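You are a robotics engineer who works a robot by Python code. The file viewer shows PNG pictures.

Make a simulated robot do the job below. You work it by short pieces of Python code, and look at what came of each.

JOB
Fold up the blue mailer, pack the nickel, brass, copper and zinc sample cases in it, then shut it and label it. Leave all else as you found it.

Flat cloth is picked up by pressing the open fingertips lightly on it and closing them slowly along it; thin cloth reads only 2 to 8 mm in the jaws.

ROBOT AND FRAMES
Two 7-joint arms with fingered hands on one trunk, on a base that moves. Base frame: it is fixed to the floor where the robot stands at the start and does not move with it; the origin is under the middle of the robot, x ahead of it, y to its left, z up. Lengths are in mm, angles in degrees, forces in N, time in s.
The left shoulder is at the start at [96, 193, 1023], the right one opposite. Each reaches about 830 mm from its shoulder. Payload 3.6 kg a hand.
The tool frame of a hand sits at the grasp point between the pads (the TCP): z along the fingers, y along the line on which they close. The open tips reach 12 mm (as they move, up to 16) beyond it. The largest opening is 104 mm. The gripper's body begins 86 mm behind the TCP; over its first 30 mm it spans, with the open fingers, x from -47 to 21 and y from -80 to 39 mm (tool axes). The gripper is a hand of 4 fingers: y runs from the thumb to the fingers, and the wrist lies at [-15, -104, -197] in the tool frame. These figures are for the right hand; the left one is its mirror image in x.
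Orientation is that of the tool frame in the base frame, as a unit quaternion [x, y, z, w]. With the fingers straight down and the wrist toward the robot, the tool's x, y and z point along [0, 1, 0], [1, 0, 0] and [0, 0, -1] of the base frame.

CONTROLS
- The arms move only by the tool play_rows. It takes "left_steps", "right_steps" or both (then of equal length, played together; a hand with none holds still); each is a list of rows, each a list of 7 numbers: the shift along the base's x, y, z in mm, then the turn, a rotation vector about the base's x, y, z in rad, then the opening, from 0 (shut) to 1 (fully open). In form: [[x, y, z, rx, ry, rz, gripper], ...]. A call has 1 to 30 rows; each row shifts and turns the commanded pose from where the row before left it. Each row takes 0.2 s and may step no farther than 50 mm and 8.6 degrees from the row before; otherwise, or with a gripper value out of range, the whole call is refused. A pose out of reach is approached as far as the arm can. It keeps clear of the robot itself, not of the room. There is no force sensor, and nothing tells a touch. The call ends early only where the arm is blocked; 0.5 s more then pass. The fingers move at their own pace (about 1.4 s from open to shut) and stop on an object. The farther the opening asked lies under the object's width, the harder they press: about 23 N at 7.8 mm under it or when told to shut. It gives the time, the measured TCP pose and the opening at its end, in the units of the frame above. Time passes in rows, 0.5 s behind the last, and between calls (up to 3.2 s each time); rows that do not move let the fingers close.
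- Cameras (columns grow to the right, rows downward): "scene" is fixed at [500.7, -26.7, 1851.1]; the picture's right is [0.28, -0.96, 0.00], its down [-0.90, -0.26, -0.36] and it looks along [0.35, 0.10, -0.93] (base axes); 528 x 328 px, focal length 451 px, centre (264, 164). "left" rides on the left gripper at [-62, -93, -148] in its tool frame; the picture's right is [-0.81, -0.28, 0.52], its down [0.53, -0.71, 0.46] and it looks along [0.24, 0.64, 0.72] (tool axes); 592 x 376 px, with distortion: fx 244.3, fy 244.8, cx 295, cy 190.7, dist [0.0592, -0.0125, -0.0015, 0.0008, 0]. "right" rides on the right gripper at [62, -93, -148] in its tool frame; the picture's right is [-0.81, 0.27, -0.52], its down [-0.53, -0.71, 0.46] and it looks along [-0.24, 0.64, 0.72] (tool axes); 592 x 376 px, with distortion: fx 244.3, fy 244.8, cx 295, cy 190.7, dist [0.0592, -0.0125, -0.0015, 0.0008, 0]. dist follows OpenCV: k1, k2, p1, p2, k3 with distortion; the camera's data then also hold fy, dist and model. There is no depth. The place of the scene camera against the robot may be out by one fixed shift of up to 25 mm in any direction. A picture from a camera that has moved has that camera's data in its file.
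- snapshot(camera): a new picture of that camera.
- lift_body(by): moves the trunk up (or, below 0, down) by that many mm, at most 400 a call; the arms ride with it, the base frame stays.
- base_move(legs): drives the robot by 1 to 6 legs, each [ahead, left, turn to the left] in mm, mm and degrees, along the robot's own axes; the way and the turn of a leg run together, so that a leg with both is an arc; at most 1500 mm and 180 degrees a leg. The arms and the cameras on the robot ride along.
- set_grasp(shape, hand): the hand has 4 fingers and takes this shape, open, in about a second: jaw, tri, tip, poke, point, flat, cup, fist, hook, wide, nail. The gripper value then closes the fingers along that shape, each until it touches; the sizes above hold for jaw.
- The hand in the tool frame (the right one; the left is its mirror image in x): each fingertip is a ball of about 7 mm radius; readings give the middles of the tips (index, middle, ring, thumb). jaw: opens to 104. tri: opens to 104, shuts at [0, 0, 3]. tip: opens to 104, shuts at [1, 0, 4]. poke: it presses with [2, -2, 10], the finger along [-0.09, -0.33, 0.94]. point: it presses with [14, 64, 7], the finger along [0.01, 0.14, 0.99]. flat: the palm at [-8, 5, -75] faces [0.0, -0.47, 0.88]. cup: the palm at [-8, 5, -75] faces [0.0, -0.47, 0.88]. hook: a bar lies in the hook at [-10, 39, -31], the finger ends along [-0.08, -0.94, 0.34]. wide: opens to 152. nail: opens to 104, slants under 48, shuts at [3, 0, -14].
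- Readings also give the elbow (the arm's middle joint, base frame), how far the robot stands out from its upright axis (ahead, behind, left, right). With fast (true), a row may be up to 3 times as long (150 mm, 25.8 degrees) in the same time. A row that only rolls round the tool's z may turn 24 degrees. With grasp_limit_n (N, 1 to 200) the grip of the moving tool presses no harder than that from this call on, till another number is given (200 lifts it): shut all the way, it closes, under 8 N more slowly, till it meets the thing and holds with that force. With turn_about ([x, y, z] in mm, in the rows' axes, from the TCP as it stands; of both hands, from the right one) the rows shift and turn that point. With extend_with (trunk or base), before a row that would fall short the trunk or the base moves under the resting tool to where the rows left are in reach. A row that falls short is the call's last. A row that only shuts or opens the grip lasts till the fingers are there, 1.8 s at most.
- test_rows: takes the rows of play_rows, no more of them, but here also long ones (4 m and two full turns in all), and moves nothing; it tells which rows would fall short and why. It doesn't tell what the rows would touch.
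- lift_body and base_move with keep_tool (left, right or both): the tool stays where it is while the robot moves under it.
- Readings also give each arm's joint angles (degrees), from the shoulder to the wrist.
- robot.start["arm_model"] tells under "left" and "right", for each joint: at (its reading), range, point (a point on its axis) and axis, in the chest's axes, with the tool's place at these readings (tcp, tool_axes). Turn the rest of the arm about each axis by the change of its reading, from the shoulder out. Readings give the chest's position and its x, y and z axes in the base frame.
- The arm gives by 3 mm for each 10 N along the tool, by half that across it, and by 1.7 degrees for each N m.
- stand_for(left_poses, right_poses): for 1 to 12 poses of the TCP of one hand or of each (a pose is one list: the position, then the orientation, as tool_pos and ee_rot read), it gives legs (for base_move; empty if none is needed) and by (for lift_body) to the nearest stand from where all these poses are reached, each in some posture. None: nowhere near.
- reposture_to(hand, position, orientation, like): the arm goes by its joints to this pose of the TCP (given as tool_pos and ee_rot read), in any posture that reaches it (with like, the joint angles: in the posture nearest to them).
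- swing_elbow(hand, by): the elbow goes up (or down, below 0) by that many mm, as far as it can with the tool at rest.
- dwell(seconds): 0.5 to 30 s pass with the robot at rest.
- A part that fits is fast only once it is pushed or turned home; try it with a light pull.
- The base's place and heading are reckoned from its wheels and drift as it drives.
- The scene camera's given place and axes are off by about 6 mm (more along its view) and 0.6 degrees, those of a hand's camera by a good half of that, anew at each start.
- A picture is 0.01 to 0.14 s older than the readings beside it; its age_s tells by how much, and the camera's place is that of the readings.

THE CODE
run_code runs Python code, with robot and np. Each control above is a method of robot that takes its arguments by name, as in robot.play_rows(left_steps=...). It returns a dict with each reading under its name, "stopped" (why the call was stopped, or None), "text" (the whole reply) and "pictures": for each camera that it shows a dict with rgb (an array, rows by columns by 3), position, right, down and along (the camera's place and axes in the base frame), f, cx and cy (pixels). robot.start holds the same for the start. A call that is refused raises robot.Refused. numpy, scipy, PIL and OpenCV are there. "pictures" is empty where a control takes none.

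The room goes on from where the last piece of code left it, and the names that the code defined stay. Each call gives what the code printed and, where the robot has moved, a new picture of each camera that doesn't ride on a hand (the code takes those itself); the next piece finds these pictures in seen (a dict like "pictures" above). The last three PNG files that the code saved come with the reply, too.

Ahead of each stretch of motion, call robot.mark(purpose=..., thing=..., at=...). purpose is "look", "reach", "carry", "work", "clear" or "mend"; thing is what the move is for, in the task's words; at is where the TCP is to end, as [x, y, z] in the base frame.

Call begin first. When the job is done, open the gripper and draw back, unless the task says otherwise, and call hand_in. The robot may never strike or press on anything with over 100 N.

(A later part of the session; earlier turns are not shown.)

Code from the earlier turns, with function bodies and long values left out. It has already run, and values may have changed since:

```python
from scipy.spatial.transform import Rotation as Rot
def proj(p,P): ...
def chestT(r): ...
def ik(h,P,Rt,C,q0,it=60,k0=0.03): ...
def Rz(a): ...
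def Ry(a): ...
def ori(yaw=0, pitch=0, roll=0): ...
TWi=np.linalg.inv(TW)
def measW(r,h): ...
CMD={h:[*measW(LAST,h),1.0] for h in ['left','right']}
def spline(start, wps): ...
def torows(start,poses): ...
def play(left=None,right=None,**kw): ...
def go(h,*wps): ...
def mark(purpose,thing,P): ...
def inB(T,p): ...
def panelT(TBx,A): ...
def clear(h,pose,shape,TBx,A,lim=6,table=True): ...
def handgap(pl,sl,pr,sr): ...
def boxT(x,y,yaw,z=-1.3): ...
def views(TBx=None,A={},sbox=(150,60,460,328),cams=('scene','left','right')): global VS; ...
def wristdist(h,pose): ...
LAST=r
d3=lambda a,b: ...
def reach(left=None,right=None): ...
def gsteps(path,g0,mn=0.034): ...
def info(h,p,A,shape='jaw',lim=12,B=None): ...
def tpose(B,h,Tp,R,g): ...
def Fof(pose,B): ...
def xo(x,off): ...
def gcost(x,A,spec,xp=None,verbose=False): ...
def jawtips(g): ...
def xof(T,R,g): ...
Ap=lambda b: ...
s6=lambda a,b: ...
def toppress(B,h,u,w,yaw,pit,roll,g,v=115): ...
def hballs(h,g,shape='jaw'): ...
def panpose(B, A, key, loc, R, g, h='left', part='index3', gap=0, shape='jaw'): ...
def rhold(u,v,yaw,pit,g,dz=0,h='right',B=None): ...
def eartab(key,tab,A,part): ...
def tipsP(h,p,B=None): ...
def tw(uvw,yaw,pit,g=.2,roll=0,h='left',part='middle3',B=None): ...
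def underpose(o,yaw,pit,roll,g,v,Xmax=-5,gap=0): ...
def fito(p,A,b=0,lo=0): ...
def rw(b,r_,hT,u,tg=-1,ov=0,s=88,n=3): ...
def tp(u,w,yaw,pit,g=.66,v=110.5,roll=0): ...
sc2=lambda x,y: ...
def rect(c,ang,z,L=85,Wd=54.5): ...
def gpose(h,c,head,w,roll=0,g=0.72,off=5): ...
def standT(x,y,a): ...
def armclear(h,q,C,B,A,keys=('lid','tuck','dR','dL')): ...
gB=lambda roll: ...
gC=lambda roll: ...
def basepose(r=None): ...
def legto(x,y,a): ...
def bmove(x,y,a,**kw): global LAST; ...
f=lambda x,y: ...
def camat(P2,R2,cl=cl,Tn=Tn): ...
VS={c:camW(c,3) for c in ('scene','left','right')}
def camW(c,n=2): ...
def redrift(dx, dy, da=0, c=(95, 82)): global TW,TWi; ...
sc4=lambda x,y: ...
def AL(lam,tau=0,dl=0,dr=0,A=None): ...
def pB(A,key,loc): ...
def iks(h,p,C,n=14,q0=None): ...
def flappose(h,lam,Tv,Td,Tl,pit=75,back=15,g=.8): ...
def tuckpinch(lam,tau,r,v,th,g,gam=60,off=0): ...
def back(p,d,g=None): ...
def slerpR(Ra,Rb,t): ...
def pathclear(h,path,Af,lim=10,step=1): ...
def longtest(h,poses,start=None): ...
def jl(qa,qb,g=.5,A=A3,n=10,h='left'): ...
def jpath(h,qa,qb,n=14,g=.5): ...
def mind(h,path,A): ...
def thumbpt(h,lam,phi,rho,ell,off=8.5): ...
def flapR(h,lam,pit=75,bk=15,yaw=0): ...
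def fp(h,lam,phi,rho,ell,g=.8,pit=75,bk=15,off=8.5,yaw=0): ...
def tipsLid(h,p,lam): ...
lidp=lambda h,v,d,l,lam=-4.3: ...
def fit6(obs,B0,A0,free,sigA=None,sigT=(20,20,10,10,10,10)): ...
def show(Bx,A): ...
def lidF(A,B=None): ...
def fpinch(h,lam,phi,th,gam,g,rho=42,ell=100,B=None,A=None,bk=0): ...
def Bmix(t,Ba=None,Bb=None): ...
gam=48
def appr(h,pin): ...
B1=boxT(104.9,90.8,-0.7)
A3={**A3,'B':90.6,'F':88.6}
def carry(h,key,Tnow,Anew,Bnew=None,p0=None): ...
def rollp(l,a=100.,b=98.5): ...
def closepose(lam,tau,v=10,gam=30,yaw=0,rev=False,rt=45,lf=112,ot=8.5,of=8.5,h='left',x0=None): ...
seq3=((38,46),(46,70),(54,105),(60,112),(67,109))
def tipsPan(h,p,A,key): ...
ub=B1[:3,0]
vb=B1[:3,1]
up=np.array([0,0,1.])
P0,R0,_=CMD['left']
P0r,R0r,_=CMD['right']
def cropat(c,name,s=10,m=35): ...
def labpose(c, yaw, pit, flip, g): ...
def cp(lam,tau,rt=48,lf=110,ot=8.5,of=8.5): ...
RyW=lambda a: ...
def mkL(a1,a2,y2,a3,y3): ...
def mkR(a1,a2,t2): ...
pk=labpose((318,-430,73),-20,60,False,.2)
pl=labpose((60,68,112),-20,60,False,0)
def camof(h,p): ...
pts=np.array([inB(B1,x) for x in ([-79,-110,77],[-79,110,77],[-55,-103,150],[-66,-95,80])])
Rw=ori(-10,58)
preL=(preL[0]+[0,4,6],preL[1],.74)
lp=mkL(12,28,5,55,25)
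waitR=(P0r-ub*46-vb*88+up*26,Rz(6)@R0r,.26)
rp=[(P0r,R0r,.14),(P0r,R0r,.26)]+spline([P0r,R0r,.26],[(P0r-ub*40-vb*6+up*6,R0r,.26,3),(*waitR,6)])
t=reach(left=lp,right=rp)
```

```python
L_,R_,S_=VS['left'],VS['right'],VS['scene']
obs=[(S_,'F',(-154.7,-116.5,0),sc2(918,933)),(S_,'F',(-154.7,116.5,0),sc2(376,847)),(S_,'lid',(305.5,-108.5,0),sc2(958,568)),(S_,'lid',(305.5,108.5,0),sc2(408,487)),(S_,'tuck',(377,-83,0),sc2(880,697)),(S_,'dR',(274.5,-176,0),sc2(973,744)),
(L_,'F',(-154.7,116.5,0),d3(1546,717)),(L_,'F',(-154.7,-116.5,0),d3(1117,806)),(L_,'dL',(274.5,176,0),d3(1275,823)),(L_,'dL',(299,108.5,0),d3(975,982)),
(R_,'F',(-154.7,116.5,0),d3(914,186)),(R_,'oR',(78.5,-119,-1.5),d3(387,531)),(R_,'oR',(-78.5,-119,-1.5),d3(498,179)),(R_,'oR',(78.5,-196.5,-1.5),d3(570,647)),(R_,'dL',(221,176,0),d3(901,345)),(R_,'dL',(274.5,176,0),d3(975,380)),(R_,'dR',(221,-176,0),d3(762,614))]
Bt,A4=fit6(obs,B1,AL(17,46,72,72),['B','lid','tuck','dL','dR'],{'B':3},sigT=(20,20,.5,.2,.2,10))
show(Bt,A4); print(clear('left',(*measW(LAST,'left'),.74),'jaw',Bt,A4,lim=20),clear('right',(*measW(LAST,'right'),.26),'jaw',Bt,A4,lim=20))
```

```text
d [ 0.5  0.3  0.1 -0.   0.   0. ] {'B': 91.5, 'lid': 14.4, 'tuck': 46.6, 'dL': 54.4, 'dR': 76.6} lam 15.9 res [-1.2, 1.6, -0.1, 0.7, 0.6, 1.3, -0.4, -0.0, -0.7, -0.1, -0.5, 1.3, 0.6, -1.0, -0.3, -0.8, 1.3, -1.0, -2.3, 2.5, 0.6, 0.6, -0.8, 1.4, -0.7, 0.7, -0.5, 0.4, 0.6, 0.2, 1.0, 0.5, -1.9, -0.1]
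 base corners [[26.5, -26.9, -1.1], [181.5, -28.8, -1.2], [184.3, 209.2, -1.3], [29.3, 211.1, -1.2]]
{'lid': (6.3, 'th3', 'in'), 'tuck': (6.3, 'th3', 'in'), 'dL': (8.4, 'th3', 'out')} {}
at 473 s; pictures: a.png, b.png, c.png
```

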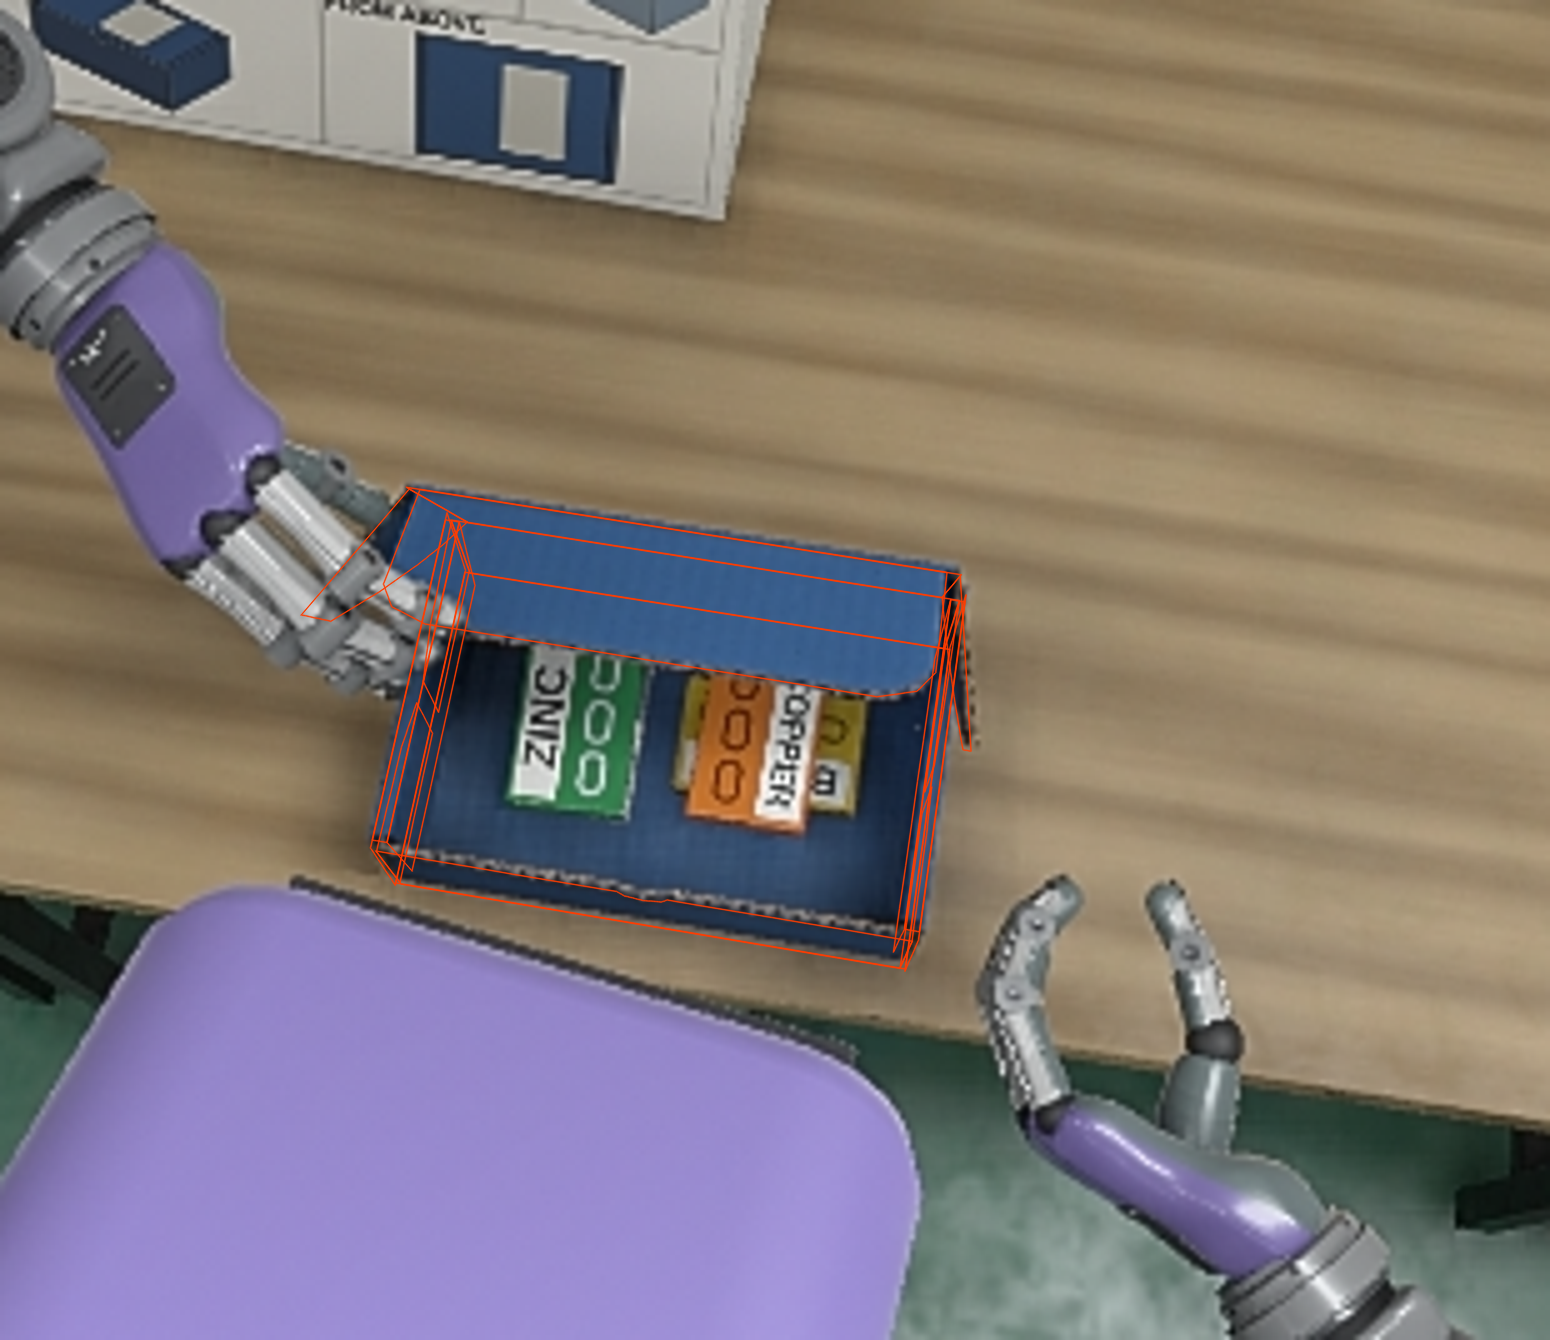

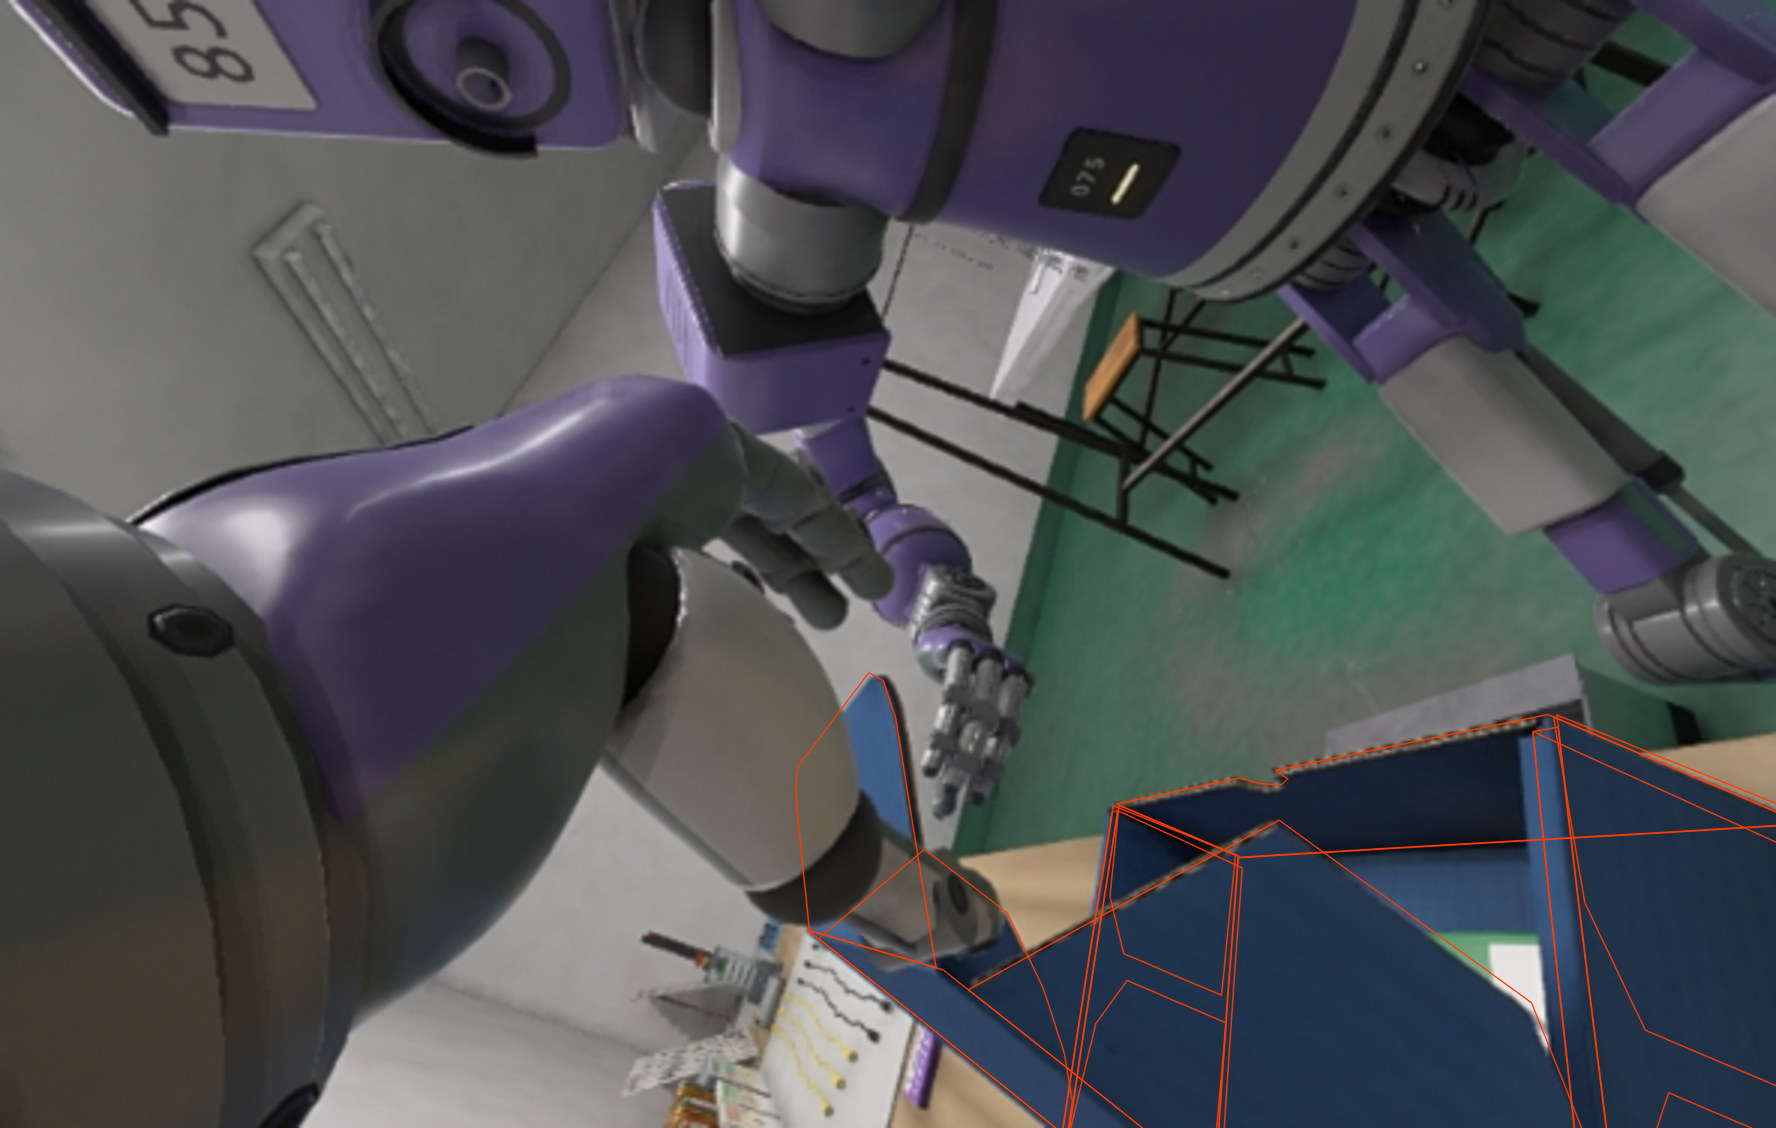

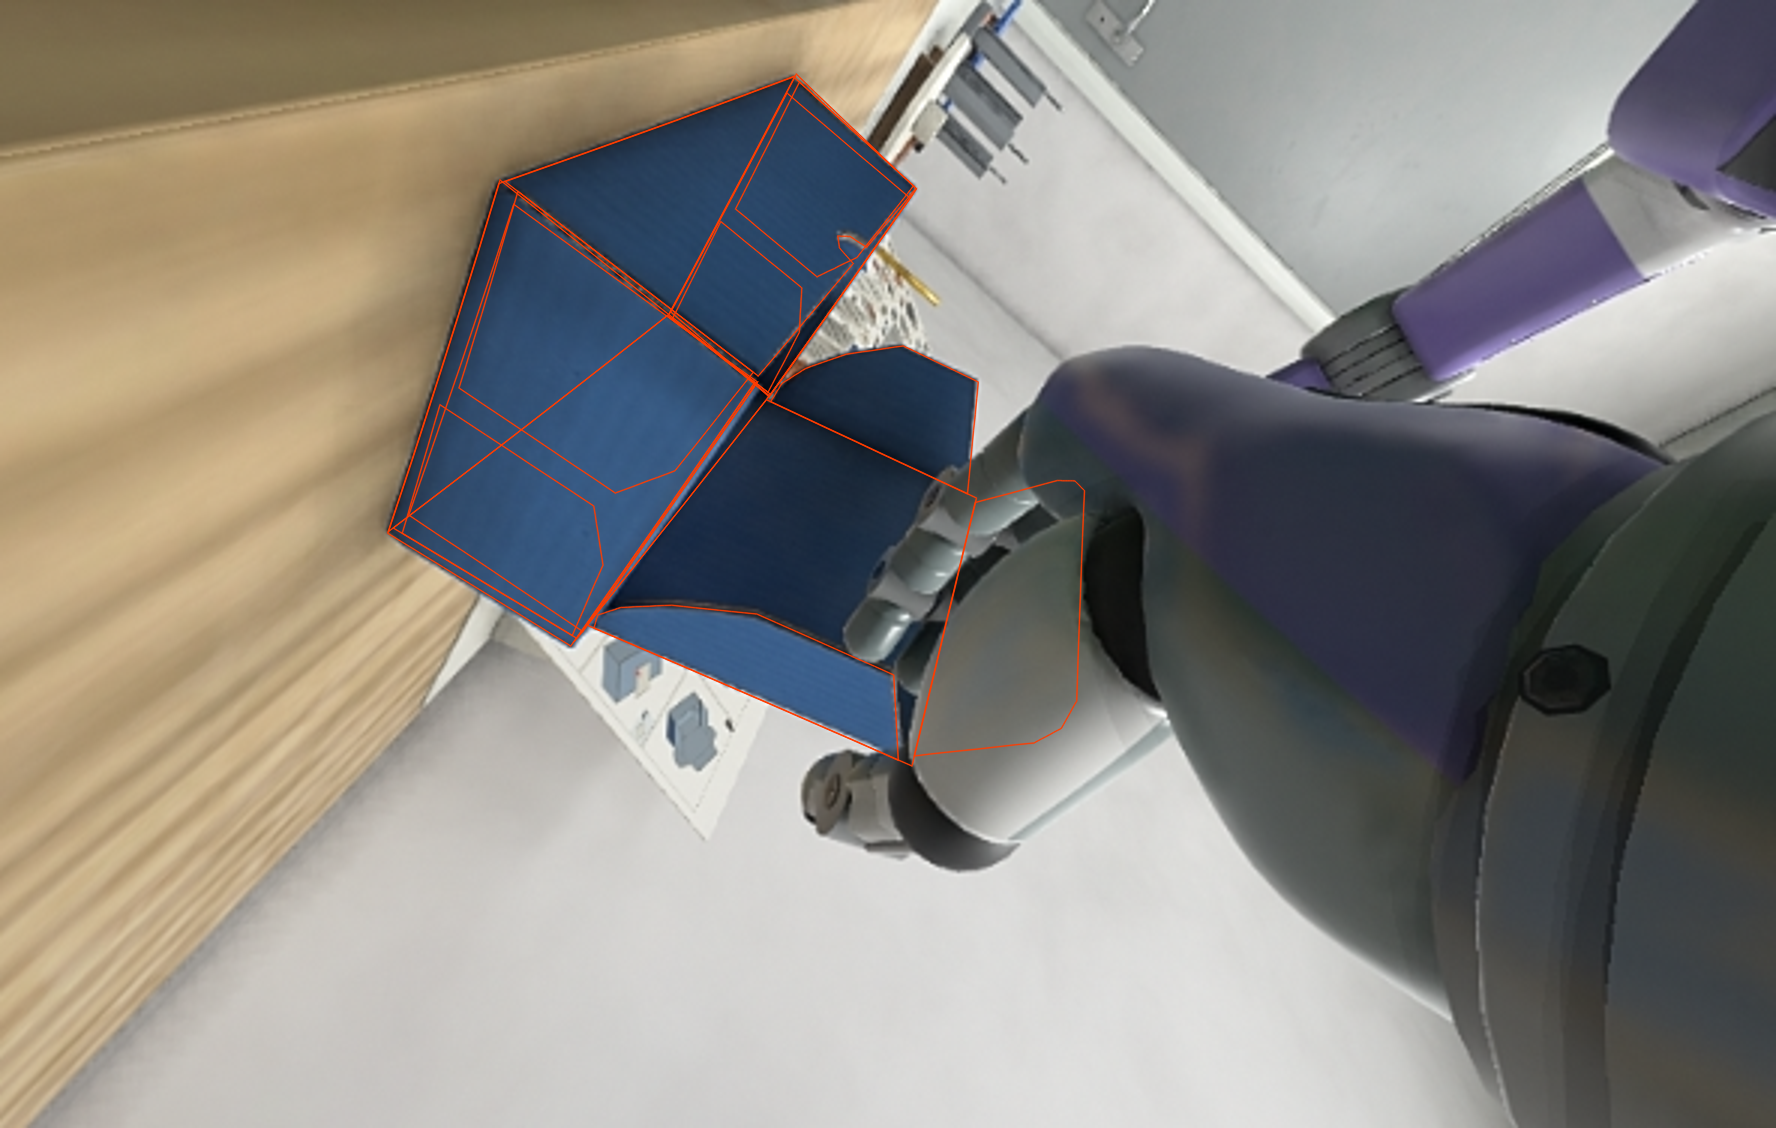

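```python
B1=boxT(105.4,91.1,-0.7); A3={**A3,'B':91.}; TAU=46.6; C=TWi@chestT(LAST)
def Tp_(lam,phi,off=8.5,rho=42,ell=110,pit=62,bk=8,yaw=0,g=.85):
    R=Ry(-(lam-bk))@Rot.from_rotvec(ori(-90,pit)[:,1]*np.radians(yaw)).as_matrix()@ori(-90,pit)
    return tpose(B1,'left',thumbpt('left',lam,phi,rho,ell,off),R,g)
sq=((16,54,14),(12,75,8.5),(10,98,8.5),(27,98,8.5),(44,95,8.5))
q00=np.array(LAST['left_joint angles'])
for pit,bk,yaw,g in ((62,8,0,.88),(62,8,20,.88),(55,5,20,.95),(50,0,25,1.),(55,-5,20,1.)):
    print(pit,bk,yaw,g); q=q00
    for lam,phi,off in sq:
        p=Tp_(lam,phi,off,pit=pit,bk=bk,yaw=yaw,g=g); q,e,m=ik('left',p[0],p[1],C,q,it=50)
        print('   ',lam,phi,wristdist('left',p),q.round(0).astype(int).tolist(),round(m),round(e[0]),clear('left',p,'jaw',B1,AL(lam,TAU,phi,phi),lim=14),tipsPan('left',p,AL(lam,TAU),'tuck')[0],round(np.degrees(Rot.from_matrix(p[1]@CMD['left'][1].T).magnitude())))
```

```text
62 8 0 0.88
    16 54 485 [-50, 131, 36, 84, 39, 80, 36] 16 0 {'dL': (4.5, 'th3', 'out')} [49, 94, -24] 50
    12 75 478 [-50, 132, 35, 86, 41, 77, 38] 15 0 {'tuck': (6.6, 'index3', 'out'), 'dL': (-1.0, 'th3', 'out')} [58, 78, -15] 53
    10 98 474 [-50, 133, 37, 88, 43, 75, 39] 14 0 {'tuck': (3.6, 'index3', 'out'), 'dL': (-1.0, 'th3', 'out')} [61, 61, -12] 54
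    27 98 444 [-49, 130, 32, 96, 40, 74, 16] 17 0 {'tuck': (3.6, 'index3', 'out'), 'dL': (-1.0, 'th3', 'out')} [61, 61, -12] 44
    44 95 431 [-51, 130, 28, 100, 37, 74, -8] 15 0 {'tuck': (3.7, 'index3', 'out'), 'dL': (-1.0, 'th3', 'out')} [61, 63, -12] 38
62 8 20 0.88
    16 54 429 [-46, 123, 30, 100, 52, 68, 11] 20 0 {'dL': (4.5, 'th3', 'out')} [48, 93, -23] 60
    12 75 419 [-44, 126, 28, 103, 56, 66, 11] 21 0 {'tuck': (6.3, 'index3', 'out'), 'dL': (-1.0, 'th3', 'out')} [57, 76, -15] 62
    10 98 413 [-44, 127, 29, 105, 58, 63, 11] 20 0 {'tuck': (3.3, 'index3', 'out'), 'dL': (-1.0, 'th3', 'out')} [60, 59, -12] 62
    27 98 400 [-49, 127, 26, 108, 56, 71, -12] 17 0 {'tuck': (3.3, 'index3', 'out'), 'dL': (-1.0, 'th3', 'out')} [60, 59, -12] 57
    44 95 411 [-57, 129, 24, 105, 52, 79, -35] 9 0 {'tuck': (3.4, 'index3', 'out'), 'dL': (-1.0, 'th3', 'out')} [60, 61, -12] 56
55 5 20 0.95
    16 54 411 [-42, 121, 31, 105, 48, 58, 9] 24 0 {'tuck': (11.2, 'index3', 'out'), 'dL': (4.5, 'th3', 'out')} [51, 78, -20] 57
    12 75 402 [-39, 124, 28, 107, 53, 57, 9] 23 0 {'tuck': (2.5, 'index3', 'out'), 'dL': (-1.0, 'th3', 'out')} [60, 61, -11] 59
    10 98 397 [-40, 126, 29, 109, 56, 54, 9] 21 0 {'tuck': (-0.5, 'index3', 'out'), 'dL': (-1.0, 'th3', 'out')} [63, 44, -8] 59
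    27 98 378 [-44, 124, 25, 113, 56, 61, -17] 22 0 {'tuck': (-0.5, 'index3', 'out'), 'dL': (-1.0, 'th3', 'out')} [63, 44, -8] 55
    44 95 386 [-53, 127, 22, 112, 54, 70, -42] 13 0 {'tuck': (-0.4, 'index3', 'out'), 'dL': (-1.0, 'th3', 'out')} [63, 47, -8] 56
50 0 25 1.0
    16 54 384 [-40, 118, 31, 112, 51, 51, -5] 26 0 {'tuck': (1.7, 'index2', 'out'), 'dL': (4.5, 'th3', 'out')} [55, 66, -13] 59
    12 75 375 [-37, 122, 27, 114, 58, 50, -6] 25 0 {'tuck': (-5.2, 'index3', 'out'), 'dL': (-1.0, 'th3', 'out')} [64, 49, -4] 60
    10 98 370 [-37, 124, 28, 115, 62, 48, -7] 23 0 {'tuck': (-7.3, 'index3', 'out'), 'dL': (-1.0, 'th3', 'out')} [67, 33, -1] 60
    27 98 355 [-44, 124, 24, 119, 62, 57, -35] 22 0 {'tuck': (-7.3, 'index3', 'out'), 'dL': (-1.0, 'th3', 'out')} [67, 33, -1] 59
    44 95 371 [-55, 128, 21, 115, 60, 70, -59] 11 0 {'tuck': (-7.3, 'index3', 'out'), 'dL': (-1.0, 'th3', 'out')} [67, 35, -1] 62
55 -5 20 1.0
    16 54 406 [-43, 120, 30, 107, 48, 61, -3] 23 0 {'tuck': (1.6, 'index3', 'out'), 'dL': (4.5, 'th3', 'out')} [65, 75, -11] 55
    12 75 396 [-40, 124, 27, 109, 53, 60, -3] 23 0 {'tuck': (-4.4, 'index3', 'out'), 'dL': (-1.0, 'th3', 'out')} [74, 58, -2] 56
    10 98 391 [-40, 125, 28, 110, 56, 57, -3] 22 0 {'tuck': (-1.4, 'index3', 'in'), 'dL': (-1.0, 'th3', 'out')} [77, 41, 1] 56
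    27 98 377 [-46, 125, 24, 114, 55, 64, -29] 20 0 {'tuck': (-1.4, 'index3', 'in'), 'dL': (-1.0, 'th3', 'out')} [77, 41, 1] 55
    44 95 391 [-56, 129, 22, 110, 52, 73, -53] 10 0 {'tuck': (-1.5, 'index3', 'in'), 'dL': (-1.0, 'th3', 'out')} [77, 43, 0] 58
at 473 s; pictures: none, as the robot has not moved
```

```python
TL=lambda lam,phi,off=8.5: Tp_(lam,phi,off,pit=62,bk=12,yaw=-8,g=.88)
P0,R0,_=CMD['left']; tgt=TL(16,54,14)
lp=go('left',(P0*.6+tgt[0]*.4+vb*16+up*10,slerpR(R0,tgt[1],.45),.88,4),(*tgt,5)); lp=gsteps(lp,.74); lp[-1]=tgt
Anow=AL(16,TAU,54.4,76.6); pathclear('left',lp,Anow,10)
pinR=fpinch('right',15.5,77.5,73,gam,.2); P0r,R0r,_=CMD['right']
rp=go('right',(P0r*.45+back(pinR,62)[0]*.55+[-6,-4,6],slerpR(R0r,pinR[1],.6),.36,5),(*back(pinR,52,.36),4),(*pinR,5)); rp=gsteps(rp,.26); rp[-1]=pinR; print('R'); pathclear('right',rp,Anow,10)
sq2=((13,64,82),(10.5,80,90),(10,98,98),(20,98,98),(32,97,97),(44,92,92))
tl=[TL(l,a) for l,a,b in sq2]+[cp(44,47,ot=16,of=14),cp(46,70),cp(54,105),cp(60,112),cp(67,109)]; tr=[fpinch('right',l,b+3,b-5,gam,0) for l,a,b in sq2]
lp_=lp+[lp[-1]]*(len(rp)-len(lp))
t=robot.test_rows(left_steps=torows(CMD['left'],lp_+tl),right_steps=torows(CMD['right'],rp+tr+[tr[-1]]*2+[waitR]*3)); print(t['text'][:400])
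print([handgap(a,'jaw',b,'jaw') for a,b in zip(tl,tr+[tr[-1]])])
```

```text
0 [ 94. 201. 247.] {'dL': (8.9, 'th3', 'out')} {}
   7 [122. 214. 226.] {'dL': (7.2, 'th3', 'out')} {}
   8 [125. 213. 222.] {'dL': (4.8, 'th3', 'out')} {}
R
   12 [105. -27. 168.] {'dR': (8.0, 'th3', 'out')} {}
   13 [111. -27. 163.] {'dR': (6.9, 'th3', 'out')} {}
right hand would fall short: row 5, 6, 7 (row 5: joint 4 at its end (1 is at the shoulder); short by 4.0 mm and 1.0 degrees; another posture of the arm reaches the last pose; with extend_with the robot looks for a place from which the rows are in reach)
left fingertips at the last pose, as now bent (base frame): [[658.0, 95.0, 885.0], [655.0, 84.0, 898.0], [651.0, 75.0, 912.0], [724.0, 133.0, 935.
[(159.3, 'index3', 'ring1'), (139.8, 'middle3', 'ring1'), (118.8, 'middle3', 'ring1'), (118.8, 'middle3', 'ring1'), (120.5, 'middle3', 'ring1'), (129.2, 'middle3', 'ring1'), (95.0, 'middle3', 'ring1')]
at 473 s; pictures: scene
```

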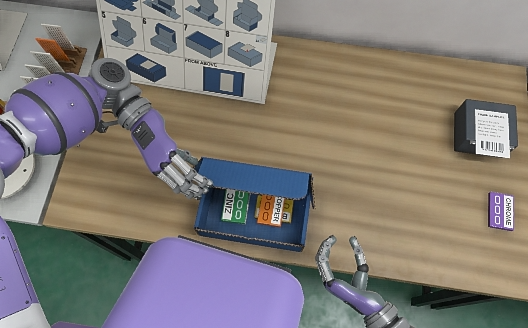

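```python
for ex_ in (12,20,28):
    rp=go('right',(P0r*.45+back(pinR,62)[0]*.55+[4,-8,6],Rz(ex_)@slerpR(R0r,pinR[1],.55),.36,5),(back(pinR,52)[0],Rz(ex_*.3)@pinR[1],.36,4),(*pinR,5)); rp=gsteps(rp,.26); rp[-1]=pinR
    t=robot.test_rows(left_steps=torows(CMD['left'],lp_+tl),right_steps=torows(CMD['right'],rp+tr+[tr[-1]]*2+[waitR]*3))['text']; print(ex_,t[:120])
    if t.startswith('every'): break
pathclear('right',rp,Anow,8)
if t.startswith('every'):
    mark('mend','dust flaps of the blue mailer',pinR[0])
    r=play(left=lp,right=rp+[(pinR[0],pinR[1],0.)])
    views(B1,Anow,sbox=(120,60,430,328))
```

```text
12 right hand would fall short: row 16, 17, 18, 19, 20, 21, 22, 23, 24, 25 (row 16: joint 1, 5, 7 at its end (1 is at the s
20 every row is in reach
left fingertips at the last pose, as now bent (base frame): [[658.0, 95.0, 885.0], [655.0, 84.0, 8
   12 [104. -27. 168.] {'dR': (7.8, 'th3', 'out')} {}
   13 [111. -27. 163.] {'dR': (6.9, 'th3', 'out')} {}
t 477.3 stopped: None chest [334.1, 2.0, 1194.2]
left W [124.68 215.2  220.42] err [ 0.12  2.24 -1.62] [-0.11 -0.04 -0.33] w 90.4 q [-55.4, 134.2, 42.3, 74.6, 34.1, 86.3, 50.4] 
   tips [[-5.6, 51.9, 3.6], [11.0, 53.4, 4.5], [27.2, 54.5, 0.5], [0.4, -53.8, 2.8]]
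right W [110.35 -27.12 163.62] err [-0.36 -0.27  0.48] [-0.05  0.21  0.11] w 1.3 q [-25.9, 129.1, 18.0, 133.0, -61.7, -24.7, 74.0] 
   tips [[4.4, 6.1, 3.1], [-10.3, 6.1, 3.1], [-27.9, 4.5, 0.3], [-0.3, -6.2, 1.2]]
at 477 s; pictures: scene, a.png, b.png, c.png
```

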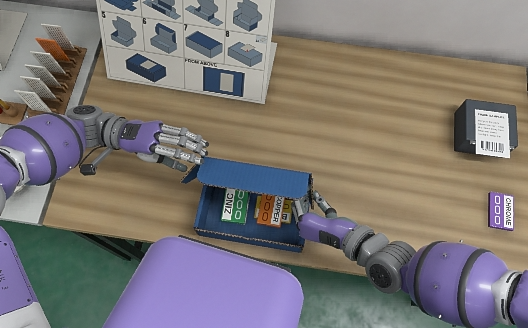

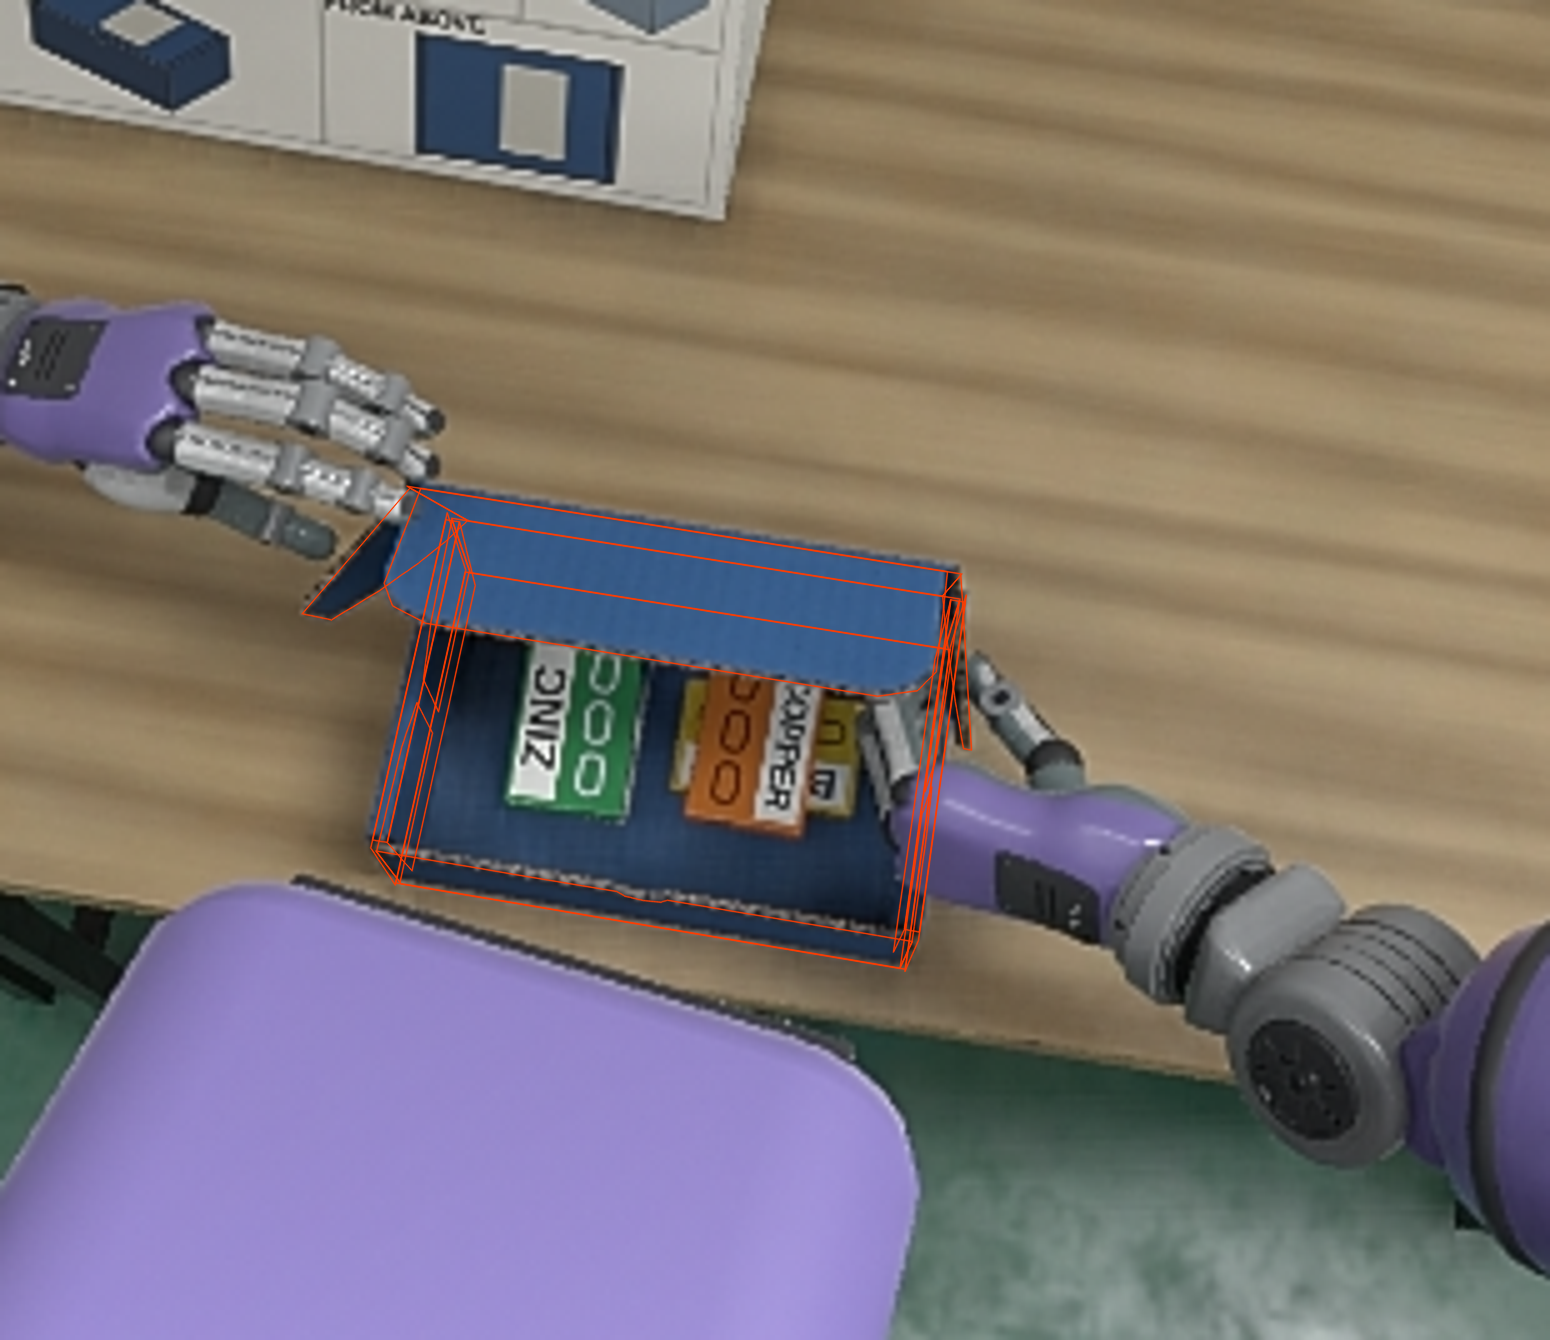

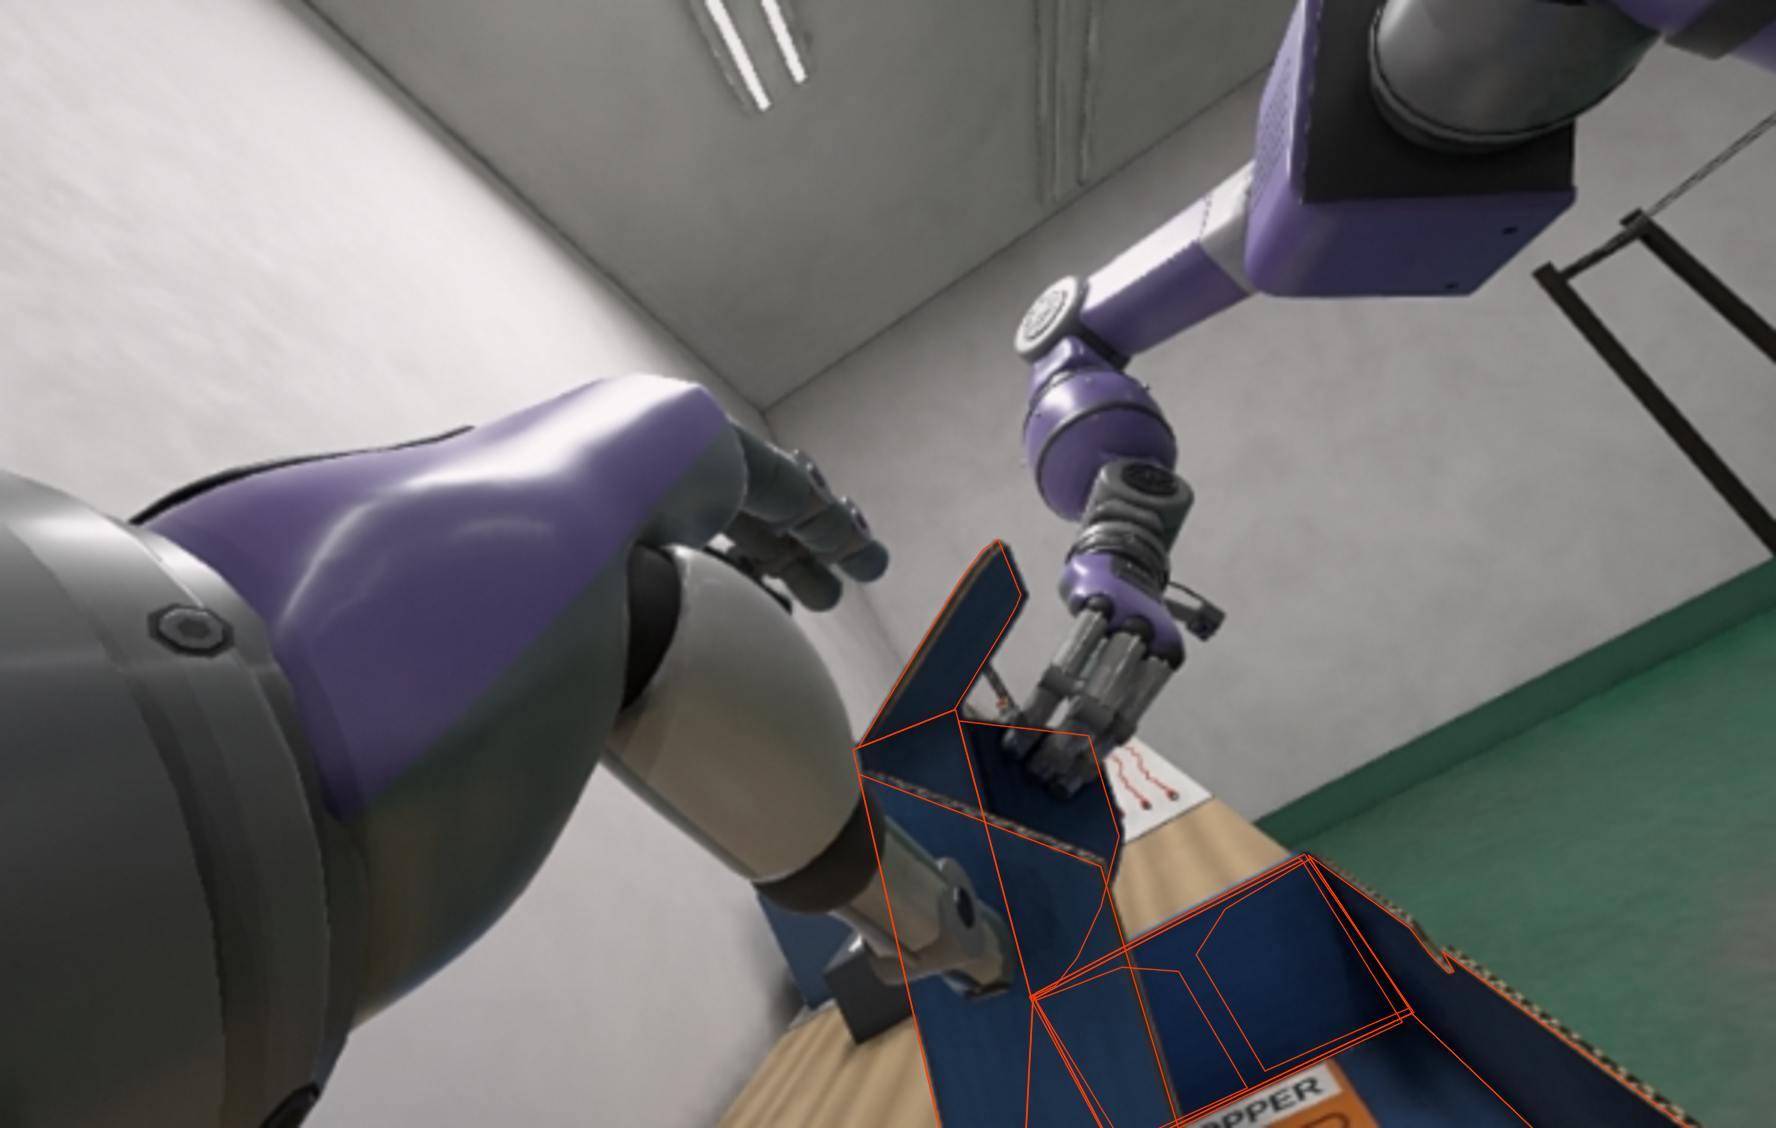

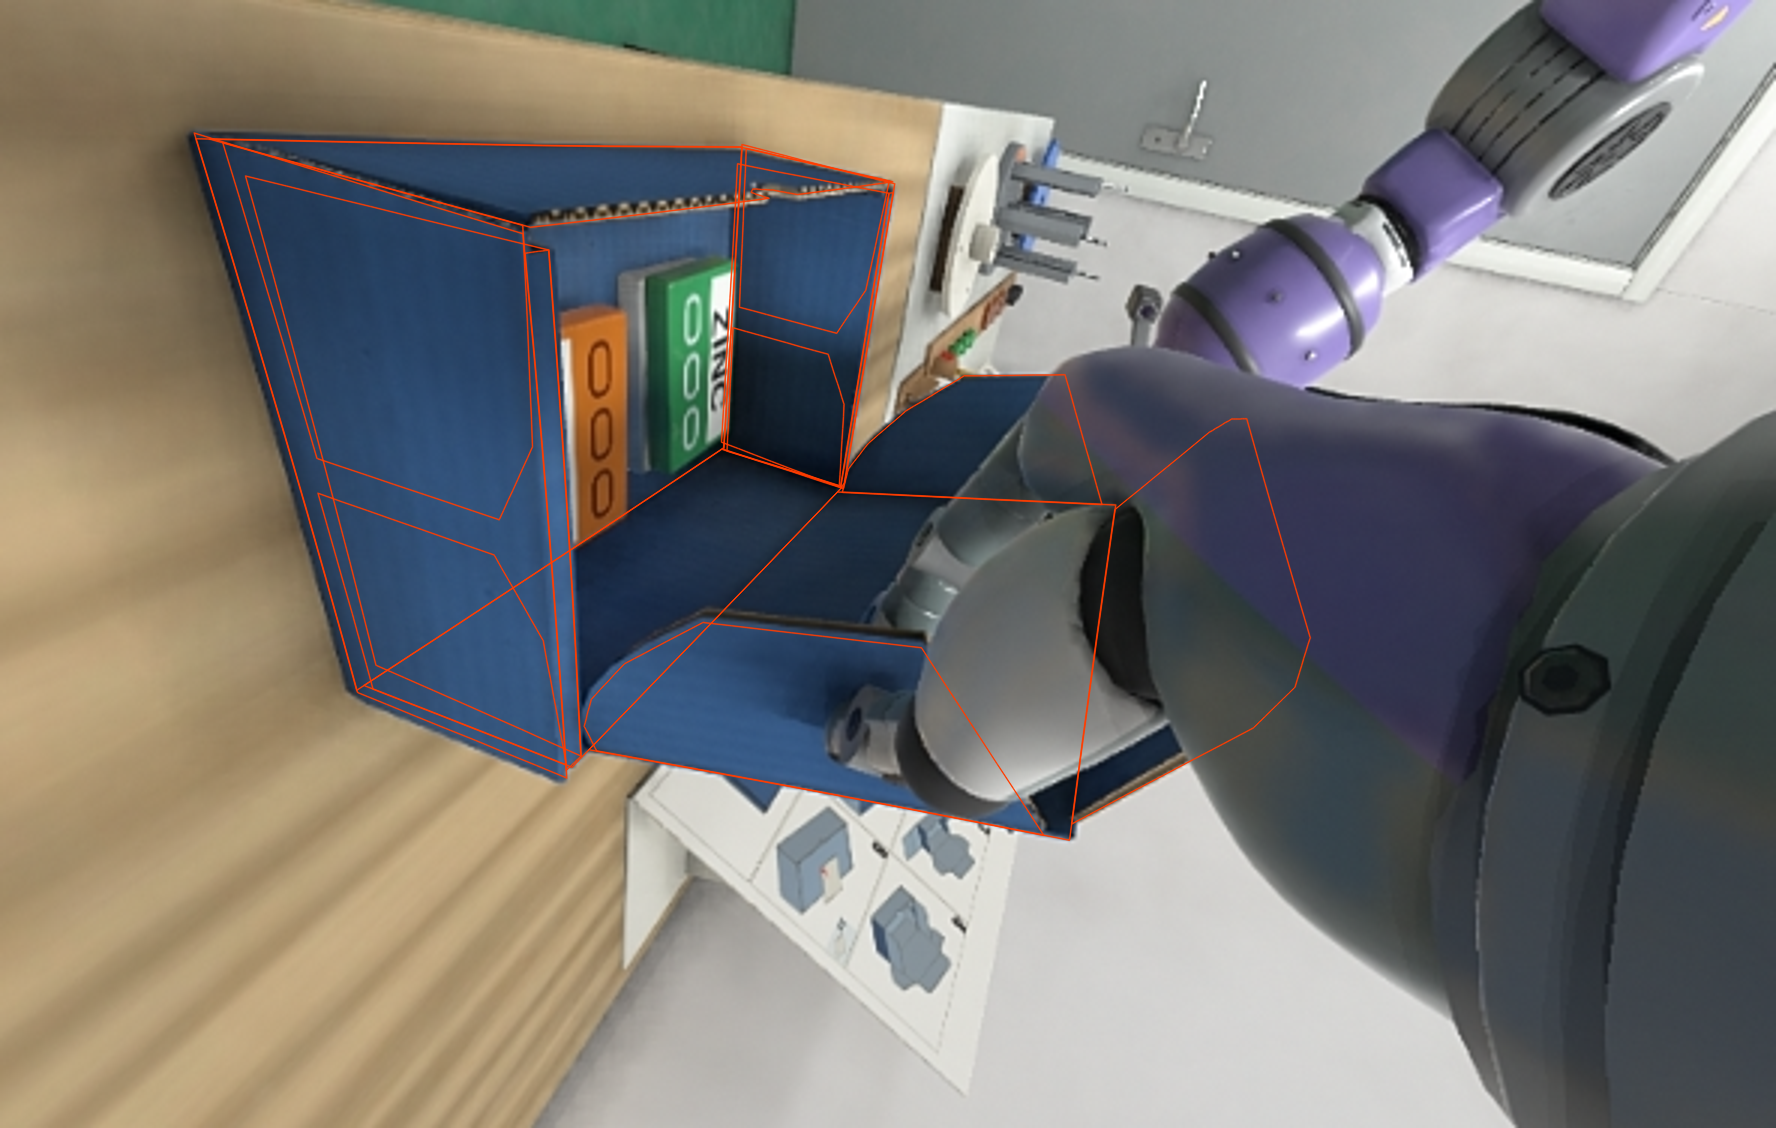

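```python
T1=panelT(B1,AL(15.7,TAU,54,79.5)); pR1=tuple(CMD['right'])
RR=lambda l,b: carry('right','dR',T1['dR'],AL(l,TAU,0,b),p0=pR1)
st=[(14.5,55,80.5,10),(12.5,61,82.5,8.5),(11,70,85.5,8.5),(10.5,80,90,8.5),(10.5,90,94,8.5),(10.5,97,97.5,8.5),(11,101,99,8.5)]
lp=[TL(l,a,o) for l,a,b,o in st]; rp=[RR(l,b) for l,a,b,o in st]
nx=[(16,101,99),(22,100,98),(29,98,97),(36,96,95),(41,94,93),(44,93,92)]
tl=[TL(l,a) for l,a,b in nx]+[cp(44,47,ot=16,of=14),cp(46,70),cp(54,105),cp(60,112),cp(67,109)]; tr=[RR(l,b) for l,a,b in nx]
t=robot.test_rows(left_steps=torows(CMD['left'],lp+tl),right_steps=torows(CMD['right'],rp+tr+[tr[-1]]*2+[(tr[-1][0]-ub*40,tr[-1][1],.26),waitR,waitR]))['text']; print(t[:300])
if t.startswith('every'):
    mark('work','dust flaps of the blue mailer',rp[-1][0])
    r=play(left=lp,right=rp)
    views(B1,AL(11,TAU,99,99),sbox=(120,60,430,328))
```

```text
every row is in reach
left fingertips at the last pose, as now bent (base frame): [[653.0, 92.0, 882.0], [650.0, 81.0, 894.0], [644.0, 73.0, 908.0], [730.0, 136.0, 939.0]]
right fingertips at the last pose, as now bent (base frame): [[698.0, -127.0, 945.0], [698.0, -127.0, 959.0], [694.0, -128.0, 97
t 479.4 stopped: None chest [334.4, 2.1, 1195.9]
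left W [119.23 178.6  222.62] err [-1.04  1.27 -0.7 ] [ 0.29 -0.04  0.  ] w 93.0 q [-54.9, 136.1, 42.3, 79.8, 36.9, 80.2, 52.1] 
   tips [[-5.6, 51.9, 3.6], [11.0, 53.4, 4.5], [27.2, 54.5, 0.5], [-0.8, -53.6, 2.9]]
right W [117.35 -13.65 167.92] err [-0.26 -1.7  -0.49] [-0.32  0.34 -0.13] w 0.1 q [-29.9, 139.2, 23.9, 139.3, -25.6, -46.4, 61.5] 
   tips [[6.9, 6.3, 2.9], [-11.1, 4.7, 3.1], [-27.0, 4.2, 0.6], [1.6, -6.8, 2.2]]
at 479 s; pictures: scene, a.png, b.png, c.png
```

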